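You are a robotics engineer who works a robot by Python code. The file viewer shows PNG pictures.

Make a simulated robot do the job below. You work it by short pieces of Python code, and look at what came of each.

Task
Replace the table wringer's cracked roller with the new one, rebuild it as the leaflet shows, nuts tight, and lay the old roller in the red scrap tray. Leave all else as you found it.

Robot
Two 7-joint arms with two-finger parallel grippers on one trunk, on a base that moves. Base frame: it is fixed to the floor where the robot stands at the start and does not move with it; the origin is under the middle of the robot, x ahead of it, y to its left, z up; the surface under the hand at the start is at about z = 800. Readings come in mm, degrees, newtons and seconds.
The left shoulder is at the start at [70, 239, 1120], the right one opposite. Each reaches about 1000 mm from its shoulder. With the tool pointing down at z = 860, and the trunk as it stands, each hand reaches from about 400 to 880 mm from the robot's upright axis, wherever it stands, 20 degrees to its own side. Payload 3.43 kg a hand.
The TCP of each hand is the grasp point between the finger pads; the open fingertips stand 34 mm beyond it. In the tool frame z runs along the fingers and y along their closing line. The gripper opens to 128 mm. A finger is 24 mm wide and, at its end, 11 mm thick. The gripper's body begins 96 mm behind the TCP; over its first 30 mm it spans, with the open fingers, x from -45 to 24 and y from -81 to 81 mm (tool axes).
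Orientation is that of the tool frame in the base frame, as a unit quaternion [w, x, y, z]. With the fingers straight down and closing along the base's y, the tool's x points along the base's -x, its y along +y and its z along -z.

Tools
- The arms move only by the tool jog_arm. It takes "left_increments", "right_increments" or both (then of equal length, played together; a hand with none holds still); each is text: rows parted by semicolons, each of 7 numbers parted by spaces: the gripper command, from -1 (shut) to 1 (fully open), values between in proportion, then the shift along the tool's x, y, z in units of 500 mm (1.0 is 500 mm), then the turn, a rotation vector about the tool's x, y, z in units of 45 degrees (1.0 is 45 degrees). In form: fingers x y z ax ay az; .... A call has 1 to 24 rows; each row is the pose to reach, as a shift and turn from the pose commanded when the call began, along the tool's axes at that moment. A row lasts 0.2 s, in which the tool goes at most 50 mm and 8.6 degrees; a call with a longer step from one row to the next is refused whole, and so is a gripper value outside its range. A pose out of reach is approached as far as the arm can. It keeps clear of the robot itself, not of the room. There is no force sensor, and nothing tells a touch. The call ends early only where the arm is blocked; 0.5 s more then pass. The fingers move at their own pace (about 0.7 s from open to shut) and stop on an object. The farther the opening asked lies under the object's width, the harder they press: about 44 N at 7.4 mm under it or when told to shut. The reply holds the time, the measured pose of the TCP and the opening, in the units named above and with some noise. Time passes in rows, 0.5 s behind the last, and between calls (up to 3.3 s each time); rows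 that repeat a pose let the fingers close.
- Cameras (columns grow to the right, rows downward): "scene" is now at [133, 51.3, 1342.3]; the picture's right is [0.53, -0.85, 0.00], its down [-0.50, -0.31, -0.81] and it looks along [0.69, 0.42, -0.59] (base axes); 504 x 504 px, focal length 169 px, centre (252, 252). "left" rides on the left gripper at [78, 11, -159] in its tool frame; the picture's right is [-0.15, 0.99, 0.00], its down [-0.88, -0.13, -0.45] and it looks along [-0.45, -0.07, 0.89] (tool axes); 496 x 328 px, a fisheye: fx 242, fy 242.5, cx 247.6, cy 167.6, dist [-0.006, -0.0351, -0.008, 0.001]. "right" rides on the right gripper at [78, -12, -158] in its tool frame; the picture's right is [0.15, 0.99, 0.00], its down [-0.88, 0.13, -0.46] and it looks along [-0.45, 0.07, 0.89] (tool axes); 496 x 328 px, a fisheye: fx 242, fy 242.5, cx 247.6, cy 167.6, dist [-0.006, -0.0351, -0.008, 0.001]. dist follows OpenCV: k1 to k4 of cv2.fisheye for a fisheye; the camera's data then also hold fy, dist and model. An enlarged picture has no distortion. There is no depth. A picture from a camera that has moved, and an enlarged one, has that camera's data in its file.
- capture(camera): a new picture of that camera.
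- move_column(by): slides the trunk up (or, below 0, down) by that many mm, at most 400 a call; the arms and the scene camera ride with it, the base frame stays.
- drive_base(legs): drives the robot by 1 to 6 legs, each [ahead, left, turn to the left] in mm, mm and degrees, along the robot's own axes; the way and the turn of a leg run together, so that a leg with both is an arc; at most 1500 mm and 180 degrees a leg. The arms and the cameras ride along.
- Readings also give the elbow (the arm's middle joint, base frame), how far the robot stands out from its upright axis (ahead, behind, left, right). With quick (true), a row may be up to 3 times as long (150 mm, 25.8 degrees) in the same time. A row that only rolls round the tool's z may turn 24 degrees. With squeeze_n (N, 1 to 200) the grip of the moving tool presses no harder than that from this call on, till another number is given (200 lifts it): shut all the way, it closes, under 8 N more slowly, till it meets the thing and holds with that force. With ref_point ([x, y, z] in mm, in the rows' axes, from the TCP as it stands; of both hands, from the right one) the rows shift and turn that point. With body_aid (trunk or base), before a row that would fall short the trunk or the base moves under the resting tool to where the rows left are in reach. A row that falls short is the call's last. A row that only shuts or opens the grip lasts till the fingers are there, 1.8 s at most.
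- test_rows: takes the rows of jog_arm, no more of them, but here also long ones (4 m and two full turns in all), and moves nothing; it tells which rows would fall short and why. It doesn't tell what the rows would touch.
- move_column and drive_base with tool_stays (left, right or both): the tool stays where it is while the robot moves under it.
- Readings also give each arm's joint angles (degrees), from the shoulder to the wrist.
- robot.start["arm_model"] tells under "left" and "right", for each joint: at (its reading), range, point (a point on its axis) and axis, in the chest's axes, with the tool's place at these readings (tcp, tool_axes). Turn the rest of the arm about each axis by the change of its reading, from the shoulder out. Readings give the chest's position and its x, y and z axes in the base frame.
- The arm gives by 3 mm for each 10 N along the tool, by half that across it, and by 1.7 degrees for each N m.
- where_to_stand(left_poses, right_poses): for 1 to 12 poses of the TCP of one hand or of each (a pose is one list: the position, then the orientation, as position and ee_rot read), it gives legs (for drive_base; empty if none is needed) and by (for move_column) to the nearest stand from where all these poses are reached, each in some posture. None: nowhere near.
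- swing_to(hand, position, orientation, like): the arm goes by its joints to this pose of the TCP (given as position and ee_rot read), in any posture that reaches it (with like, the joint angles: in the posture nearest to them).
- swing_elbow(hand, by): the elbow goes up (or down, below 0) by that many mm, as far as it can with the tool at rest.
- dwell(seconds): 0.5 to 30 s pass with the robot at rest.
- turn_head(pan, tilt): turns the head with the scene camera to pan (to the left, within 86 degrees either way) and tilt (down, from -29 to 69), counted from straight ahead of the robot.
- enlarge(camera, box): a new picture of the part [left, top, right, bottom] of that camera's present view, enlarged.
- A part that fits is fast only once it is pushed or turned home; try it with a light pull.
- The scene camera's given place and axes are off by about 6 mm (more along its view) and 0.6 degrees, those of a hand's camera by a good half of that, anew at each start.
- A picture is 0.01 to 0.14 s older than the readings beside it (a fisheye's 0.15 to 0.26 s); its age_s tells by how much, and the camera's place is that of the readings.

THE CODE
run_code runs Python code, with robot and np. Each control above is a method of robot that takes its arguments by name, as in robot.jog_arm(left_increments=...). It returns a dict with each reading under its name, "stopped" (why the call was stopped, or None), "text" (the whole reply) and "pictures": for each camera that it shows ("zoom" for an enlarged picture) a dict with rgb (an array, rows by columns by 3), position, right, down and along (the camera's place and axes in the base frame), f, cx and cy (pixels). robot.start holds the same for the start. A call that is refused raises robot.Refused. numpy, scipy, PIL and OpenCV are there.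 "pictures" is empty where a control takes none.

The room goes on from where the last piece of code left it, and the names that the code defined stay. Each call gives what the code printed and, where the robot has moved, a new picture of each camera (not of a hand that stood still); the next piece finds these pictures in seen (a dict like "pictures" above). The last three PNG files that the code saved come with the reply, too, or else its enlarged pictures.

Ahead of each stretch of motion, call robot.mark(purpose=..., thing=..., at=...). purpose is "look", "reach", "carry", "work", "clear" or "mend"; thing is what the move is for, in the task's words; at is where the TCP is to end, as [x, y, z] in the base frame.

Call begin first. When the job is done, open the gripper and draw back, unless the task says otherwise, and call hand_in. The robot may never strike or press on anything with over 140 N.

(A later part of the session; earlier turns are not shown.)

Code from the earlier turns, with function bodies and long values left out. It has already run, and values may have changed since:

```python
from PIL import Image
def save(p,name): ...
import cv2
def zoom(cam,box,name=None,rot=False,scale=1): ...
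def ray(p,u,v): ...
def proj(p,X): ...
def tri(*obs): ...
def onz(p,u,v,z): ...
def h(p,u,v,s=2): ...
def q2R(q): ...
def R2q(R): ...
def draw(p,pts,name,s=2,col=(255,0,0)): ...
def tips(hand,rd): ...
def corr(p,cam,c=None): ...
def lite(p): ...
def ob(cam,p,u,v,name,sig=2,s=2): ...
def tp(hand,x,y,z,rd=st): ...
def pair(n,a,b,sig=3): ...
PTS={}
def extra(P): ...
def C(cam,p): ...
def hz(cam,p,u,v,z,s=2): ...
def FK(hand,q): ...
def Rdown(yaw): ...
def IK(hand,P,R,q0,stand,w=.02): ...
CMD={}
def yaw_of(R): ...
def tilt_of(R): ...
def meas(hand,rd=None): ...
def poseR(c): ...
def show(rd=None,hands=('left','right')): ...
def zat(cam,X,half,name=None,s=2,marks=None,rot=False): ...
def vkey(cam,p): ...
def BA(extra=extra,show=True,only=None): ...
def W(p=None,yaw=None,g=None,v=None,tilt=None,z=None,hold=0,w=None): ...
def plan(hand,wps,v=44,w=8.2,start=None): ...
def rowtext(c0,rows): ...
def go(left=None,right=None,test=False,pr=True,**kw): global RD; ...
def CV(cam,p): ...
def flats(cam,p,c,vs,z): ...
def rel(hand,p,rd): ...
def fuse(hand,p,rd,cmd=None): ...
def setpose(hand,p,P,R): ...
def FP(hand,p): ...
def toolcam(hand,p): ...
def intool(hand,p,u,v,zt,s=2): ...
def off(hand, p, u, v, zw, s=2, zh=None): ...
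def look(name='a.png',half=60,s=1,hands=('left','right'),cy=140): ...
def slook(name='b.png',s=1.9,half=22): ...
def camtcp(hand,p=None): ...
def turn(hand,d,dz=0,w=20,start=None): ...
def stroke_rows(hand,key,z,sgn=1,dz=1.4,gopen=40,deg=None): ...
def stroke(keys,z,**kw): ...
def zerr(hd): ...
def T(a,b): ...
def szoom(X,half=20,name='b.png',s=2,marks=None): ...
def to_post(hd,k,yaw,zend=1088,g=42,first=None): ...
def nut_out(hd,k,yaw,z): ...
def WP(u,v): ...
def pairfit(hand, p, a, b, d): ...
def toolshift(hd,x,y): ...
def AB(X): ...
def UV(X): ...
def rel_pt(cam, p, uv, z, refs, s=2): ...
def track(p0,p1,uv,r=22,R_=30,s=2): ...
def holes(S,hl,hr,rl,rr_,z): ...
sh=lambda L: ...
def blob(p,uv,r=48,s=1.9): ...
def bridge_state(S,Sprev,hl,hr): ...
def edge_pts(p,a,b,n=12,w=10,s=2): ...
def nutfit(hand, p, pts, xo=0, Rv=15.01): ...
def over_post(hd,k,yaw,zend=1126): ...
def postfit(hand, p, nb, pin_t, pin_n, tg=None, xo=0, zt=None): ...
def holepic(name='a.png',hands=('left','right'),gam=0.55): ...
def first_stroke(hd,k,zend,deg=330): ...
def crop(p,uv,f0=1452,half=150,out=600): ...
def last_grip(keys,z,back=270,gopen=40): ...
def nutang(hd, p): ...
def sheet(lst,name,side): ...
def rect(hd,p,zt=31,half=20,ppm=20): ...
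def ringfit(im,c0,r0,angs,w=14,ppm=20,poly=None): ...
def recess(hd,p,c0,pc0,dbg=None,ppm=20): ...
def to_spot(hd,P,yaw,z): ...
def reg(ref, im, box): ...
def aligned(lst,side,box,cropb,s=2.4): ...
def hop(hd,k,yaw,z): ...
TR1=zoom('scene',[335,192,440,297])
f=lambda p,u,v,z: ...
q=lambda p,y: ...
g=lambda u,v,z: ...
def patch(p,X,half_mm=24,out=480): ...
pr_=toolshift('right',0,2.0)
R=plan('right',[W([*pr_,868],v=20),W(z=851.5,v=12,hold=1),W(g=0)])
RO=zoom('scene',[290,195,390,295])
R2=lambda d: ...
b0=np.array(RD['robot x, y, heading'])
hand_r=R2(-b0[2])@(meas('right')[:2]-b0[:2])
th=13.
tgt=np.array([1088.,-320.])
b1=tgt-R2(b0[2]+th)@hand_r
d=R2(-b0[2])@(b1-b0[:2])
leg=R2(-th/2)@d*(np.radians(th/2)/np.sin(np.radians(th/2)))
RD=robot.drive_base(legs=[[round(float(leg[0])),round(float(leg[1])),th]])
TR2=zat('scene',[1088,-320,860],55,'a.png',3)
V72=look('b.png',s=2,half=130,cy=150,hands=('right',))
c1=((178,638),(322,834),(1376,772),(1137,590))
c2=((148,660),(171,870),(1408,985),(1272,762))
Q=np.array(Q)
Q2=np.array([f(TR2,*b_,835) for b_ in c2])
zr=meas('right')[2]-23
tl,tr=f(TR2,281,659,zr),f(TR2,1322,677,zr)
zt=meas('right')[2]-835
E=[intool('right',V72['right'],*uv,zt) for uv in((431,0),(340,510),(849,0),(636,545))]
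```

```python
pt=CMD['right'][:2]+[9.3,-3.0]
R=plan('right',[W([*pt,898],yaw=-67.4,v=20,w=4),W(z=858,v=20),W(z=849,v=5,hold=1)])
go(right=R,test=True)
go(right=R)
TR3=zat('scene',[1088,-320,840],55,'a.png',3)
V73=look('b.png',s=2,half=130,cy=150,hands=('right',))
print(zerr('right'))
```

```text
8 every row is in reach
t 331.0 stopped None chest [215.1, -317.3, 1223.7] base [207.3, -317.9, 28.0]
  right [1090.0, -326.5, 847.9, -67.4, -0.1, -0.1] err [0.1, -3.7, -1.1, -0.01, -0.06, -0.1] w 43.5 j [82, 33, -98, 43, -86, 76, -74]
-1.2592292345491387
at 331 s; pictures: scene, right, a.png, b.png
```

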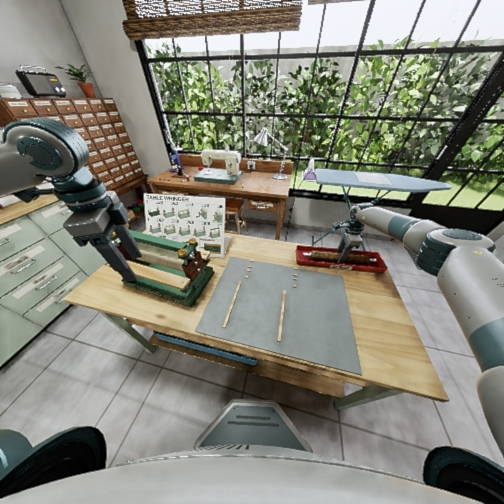

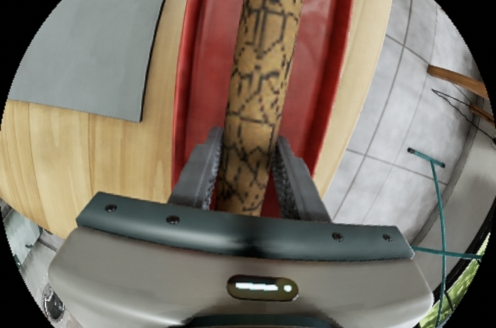

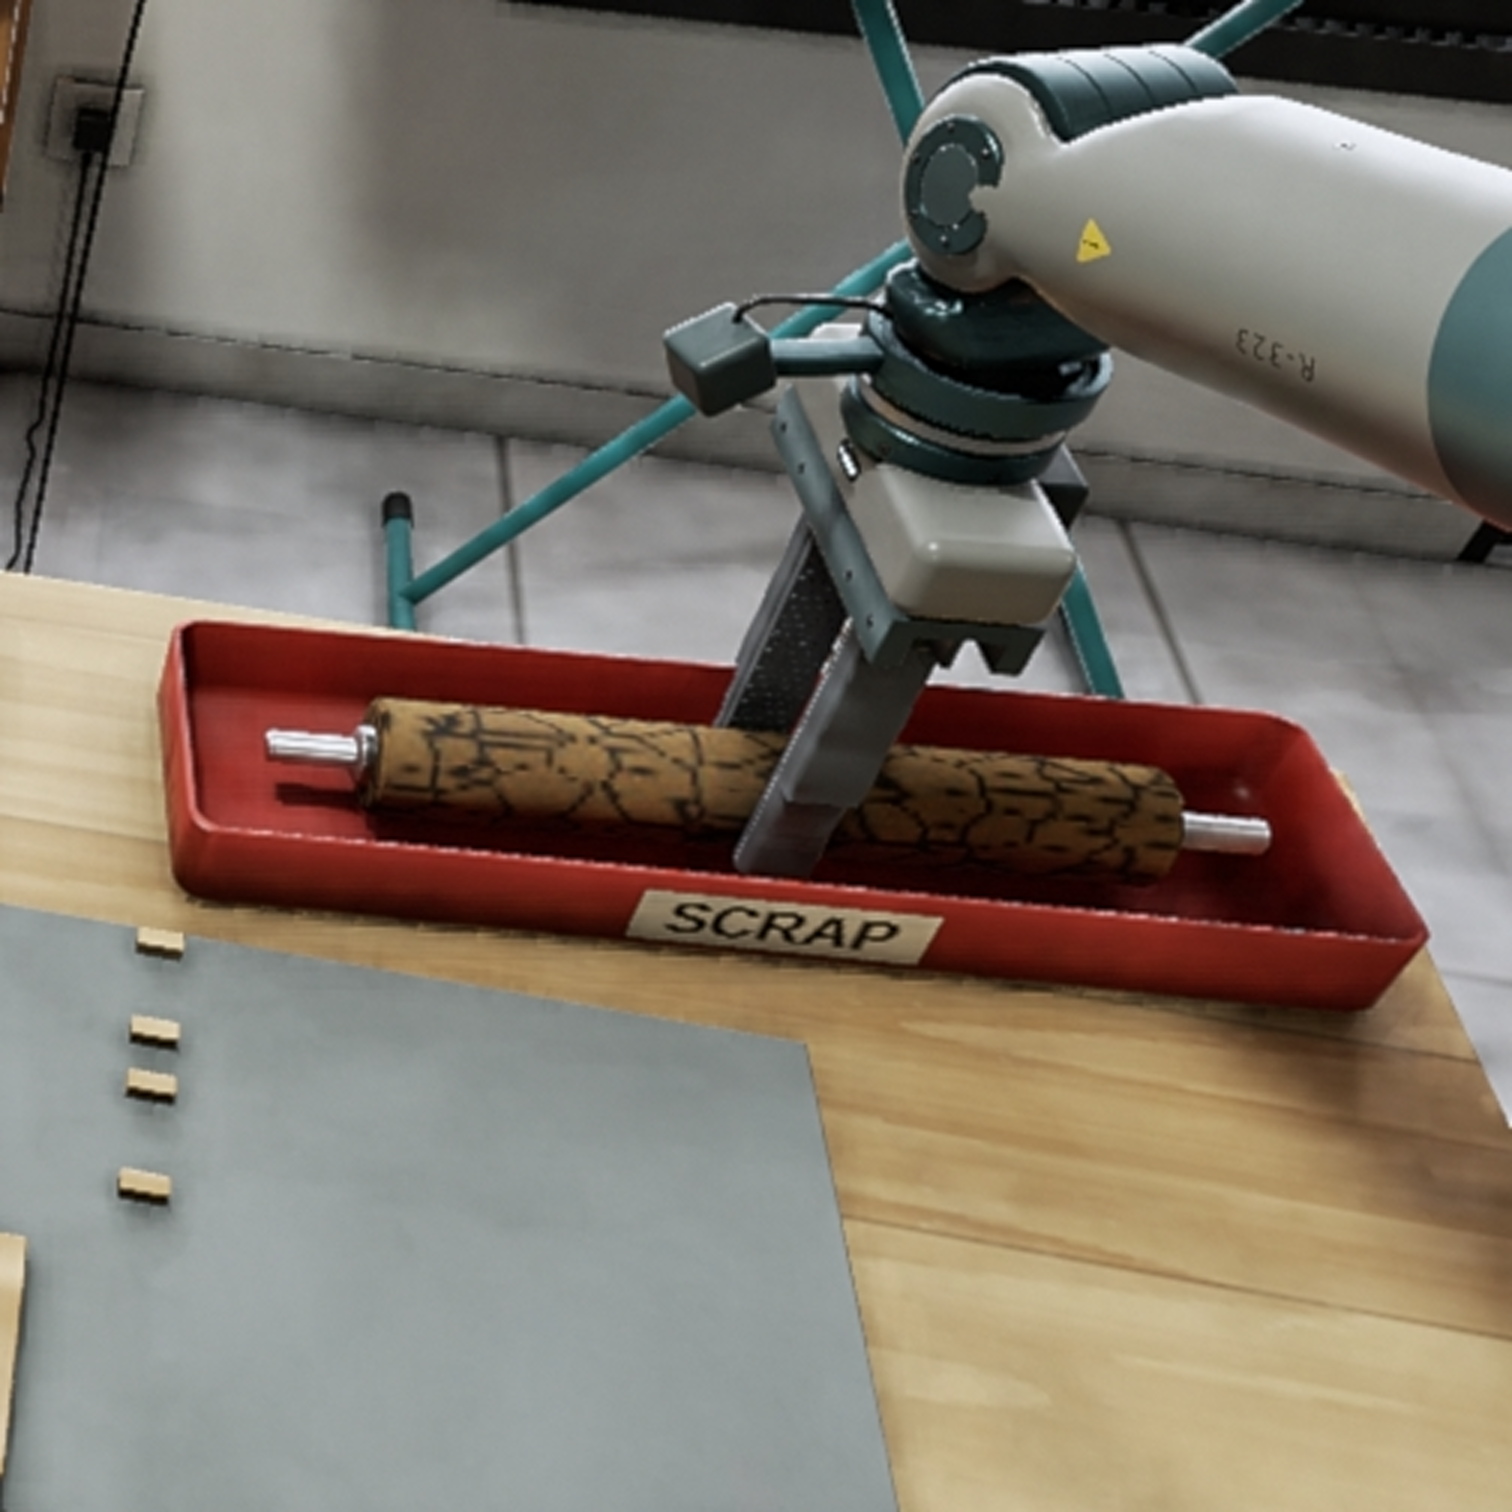

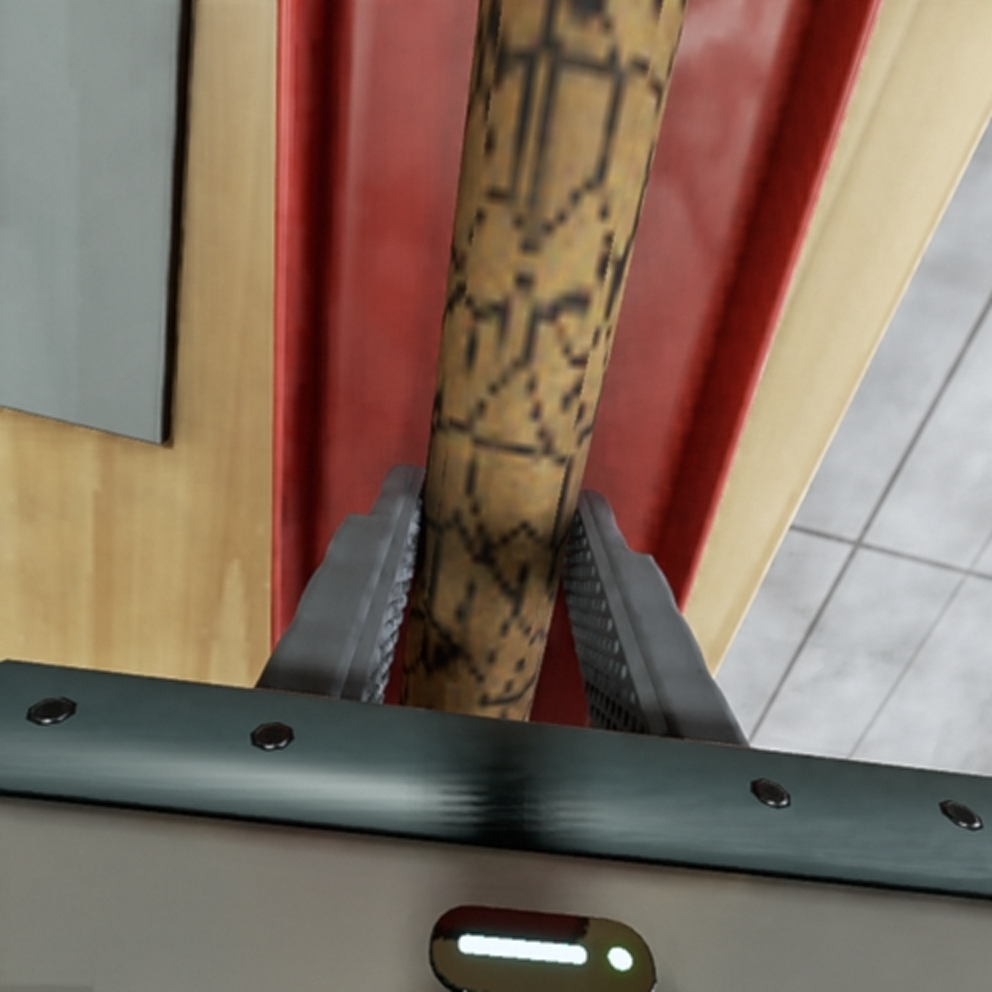

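```python
go(right=plan('right',[W(z=847.5,v=3)]),pr=True)
p1=CMD['right'][:2].copy();bb=np.array(RD['robot x, y, heading']);PRr=bb[:2]+R2(bb[2])@[540,-350]
robot.mark(purpose='clear',thing='cracked roller',at=[float(PRr[0]),float(PRr[1]),1060.0])
R=plan('right',[W(g=62),W(z=895,v=24),W([*(p1*.9+PRr*.1),960],g=80),W([*PRr,1060],g=100)])
go(right=R)
TR4=zat('scene',[1088,-320,830],52,'a.png',3)
W71=zat('scene',[577,331,950],60,'b.png',3)
```

```text
t 331.4 stopped None chest [215.1, -317.3, 1223.7] base [207.3, -317.9, 28.0]
  right [1091.4, -325.1, 848.0, -67.3, -0.1, -0.1] err [1.5, -2.3, 0.5, 0.15, -0.06, -0.1] w 43.5 j [82, 33, -98, 43, -86, 76, -74]
t 335.6 stopped None chest [213.5, -316.7, 1229.3] base [207.3, -317.9, 28.0]
  right [848.1, -372.3, 1057.8, -67.3, -0.3, 0.0] err [-0.31, 1.12, -2.2, 0.15, -0.25, 0.03] w 99.8 j [103, 60, -96, 113, -82, 92, -32]
at 336 s; pictures: scene, right, a.png, b.png
```

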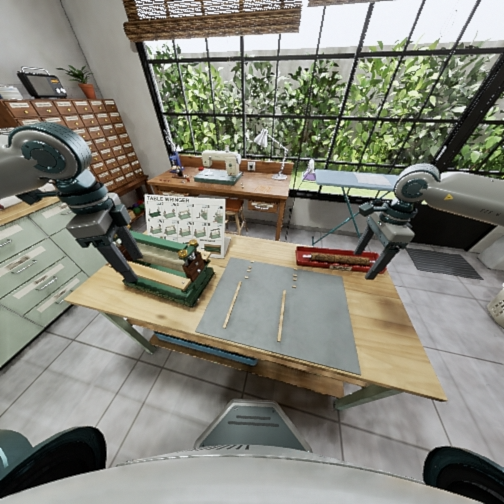

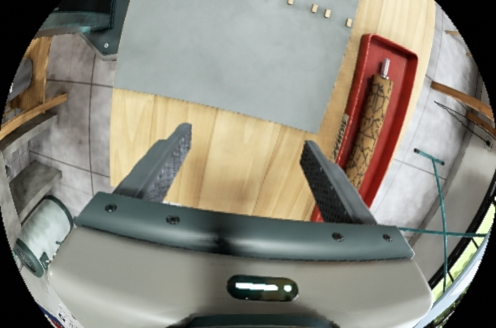

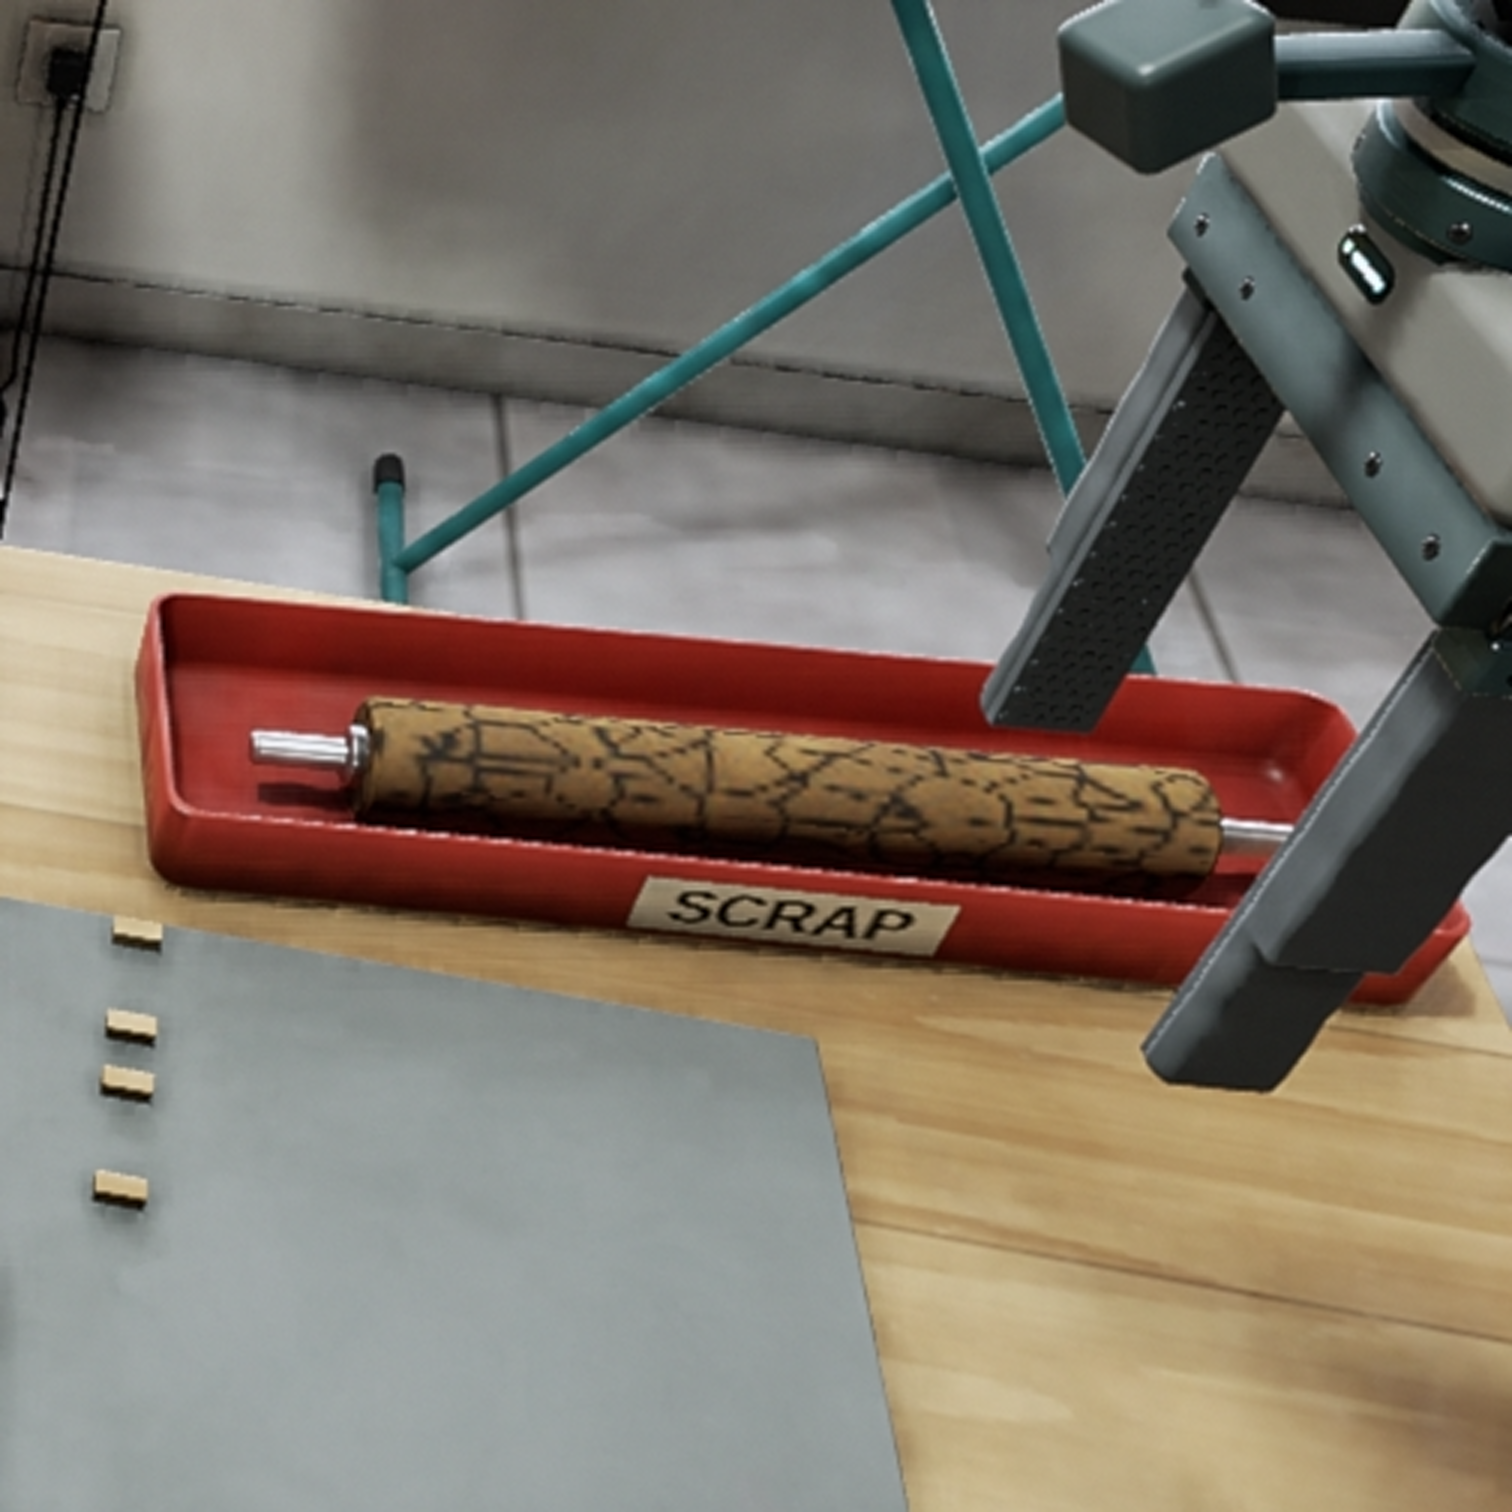

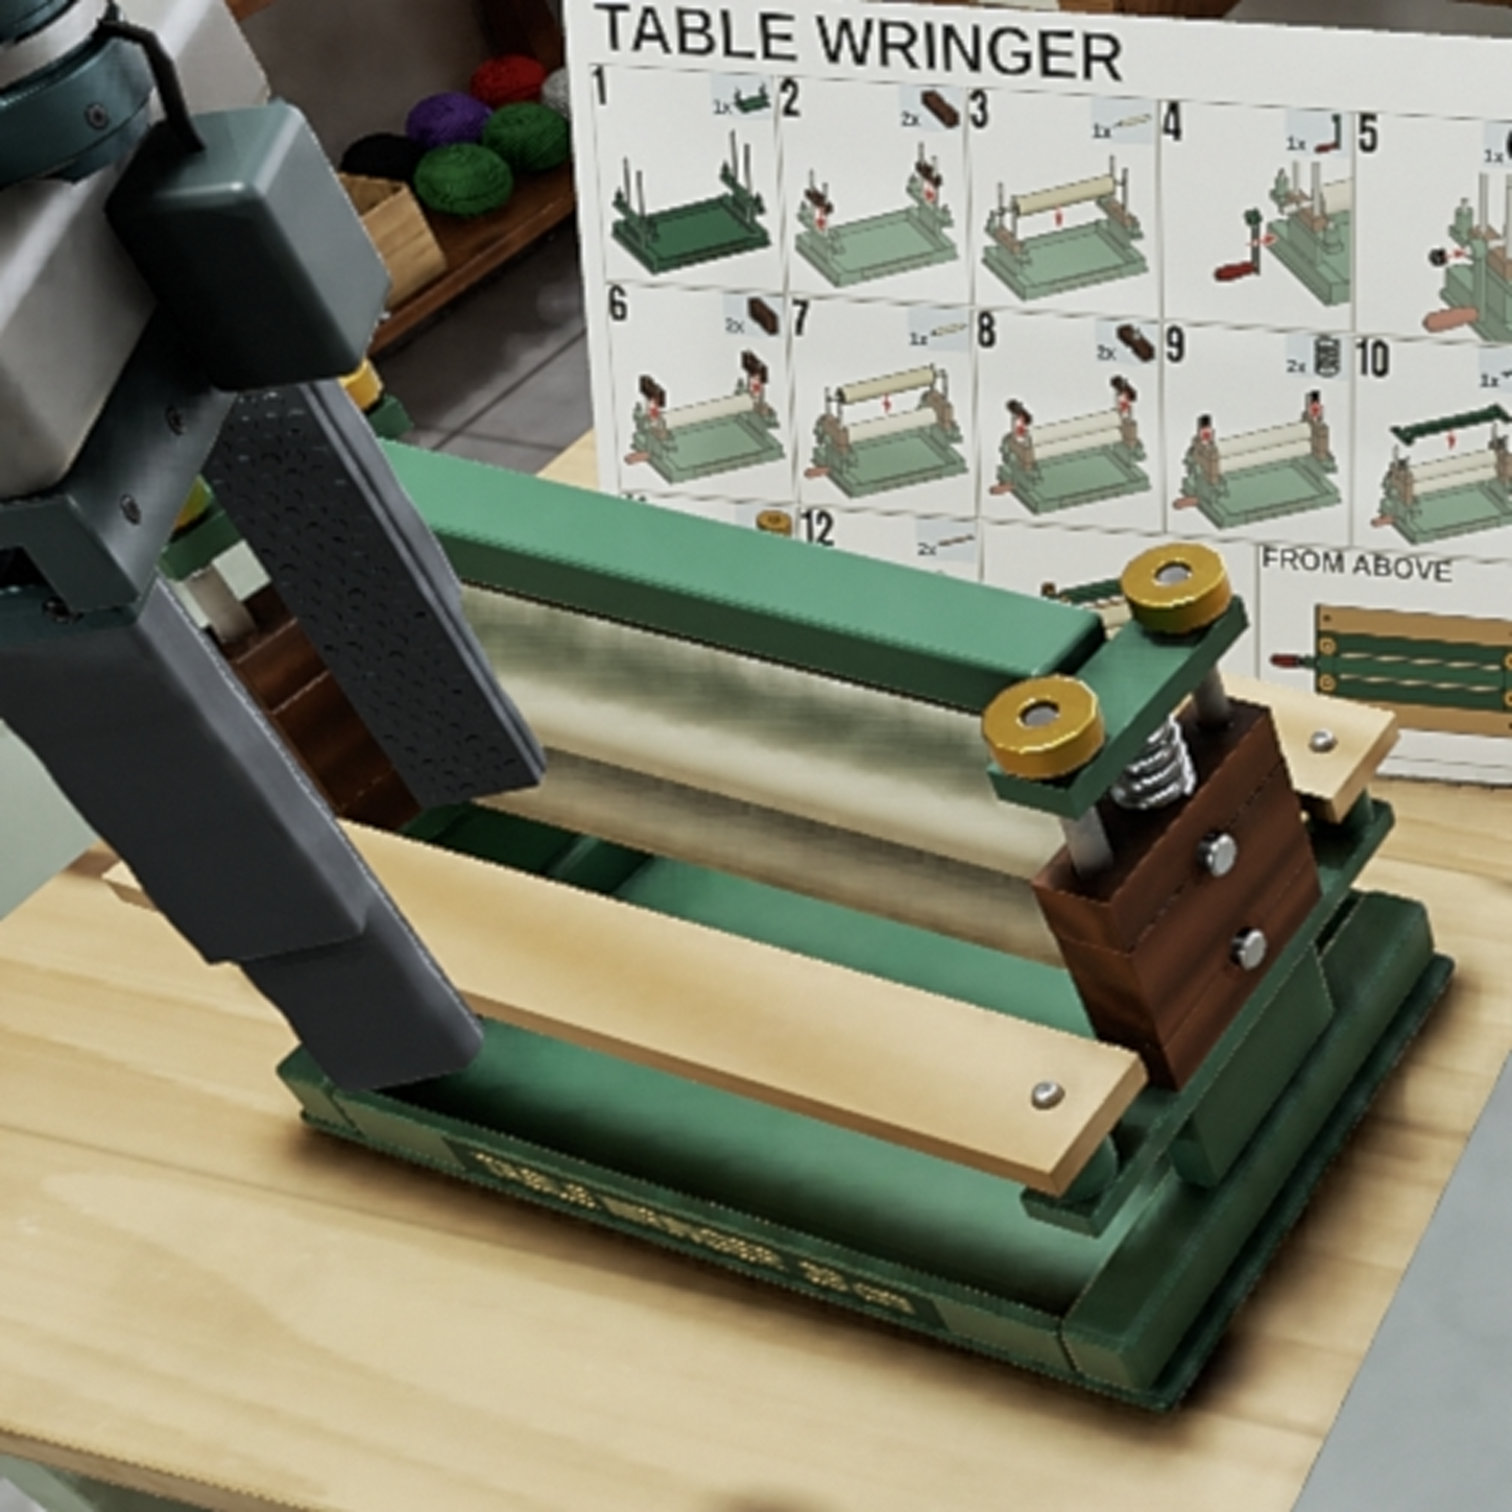

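```python
TR5=zat('scene',[1088,-320,830],52,'a.png',2)
print(reg(TR4['rgb'],TR5['rgb'],(130,235,300,280)),reg(TR4['rgb'],TR5['rgb'],(205,290,325,320)))
print(RD['left_position'],RD['left_grip_width'],RD['right_position'],RD['right_grip_width'])
for n,uv in(('FR',(1043,713)),('BR',(1175,570))): print(n,np.round(hz('scene',W71,*uv,1045.1,3),1),np.round(PTS['nut'+n],1))
```

```text
(np.float32(-0.002047658), np.float32(-0.0034695559), 0.9996963143348694) (np.float32(-0.0027230717), np.float32(0.0065802243), 0.9996787905693054)
[436.2, 169.7, 1135.2] 70.0 [848.1, -372.3, 1057.8] 99.8
FR [ 579.   167.9 1045.1] [ 578.2  168.6 1044.9]
BR [ 641.8  181.2 1045.1] [ 640.6  181.4 1045. ]
at 336 s; pictures: a.png
```

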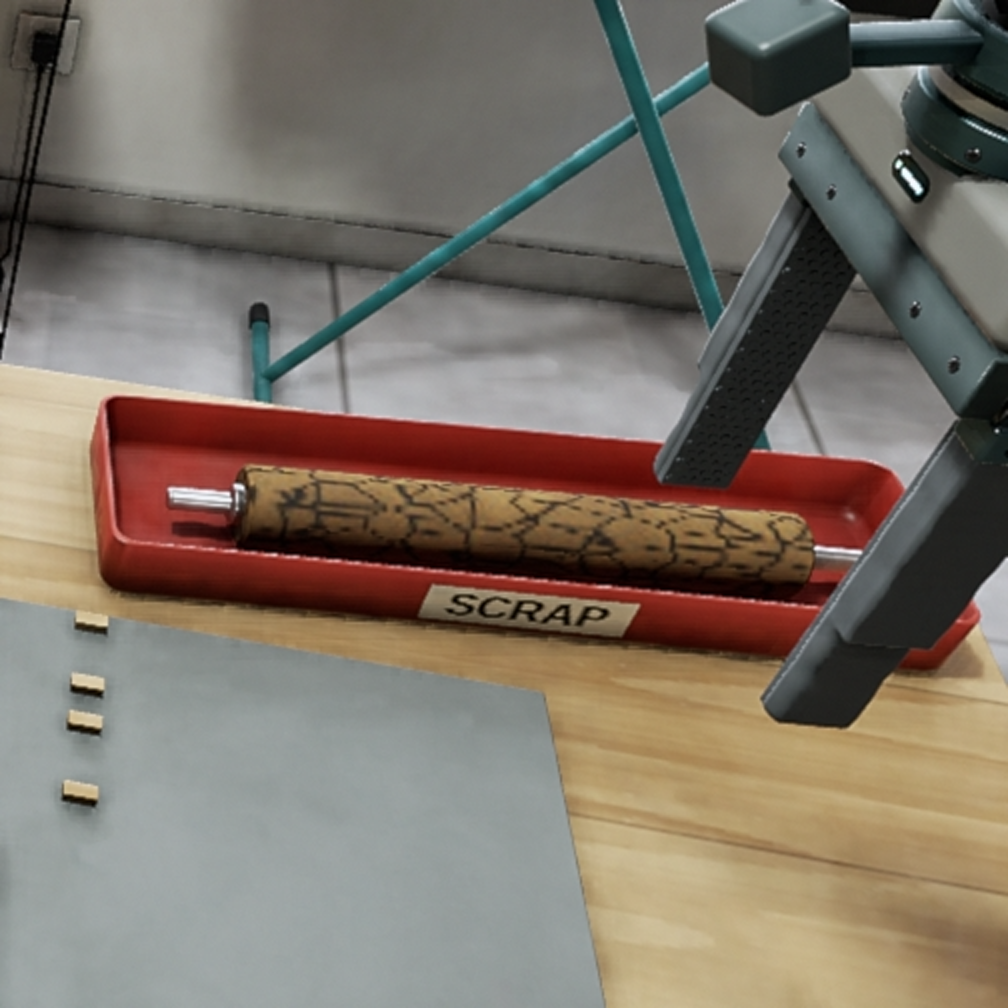

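Request:
hand_in()

```text
Handed in.
```

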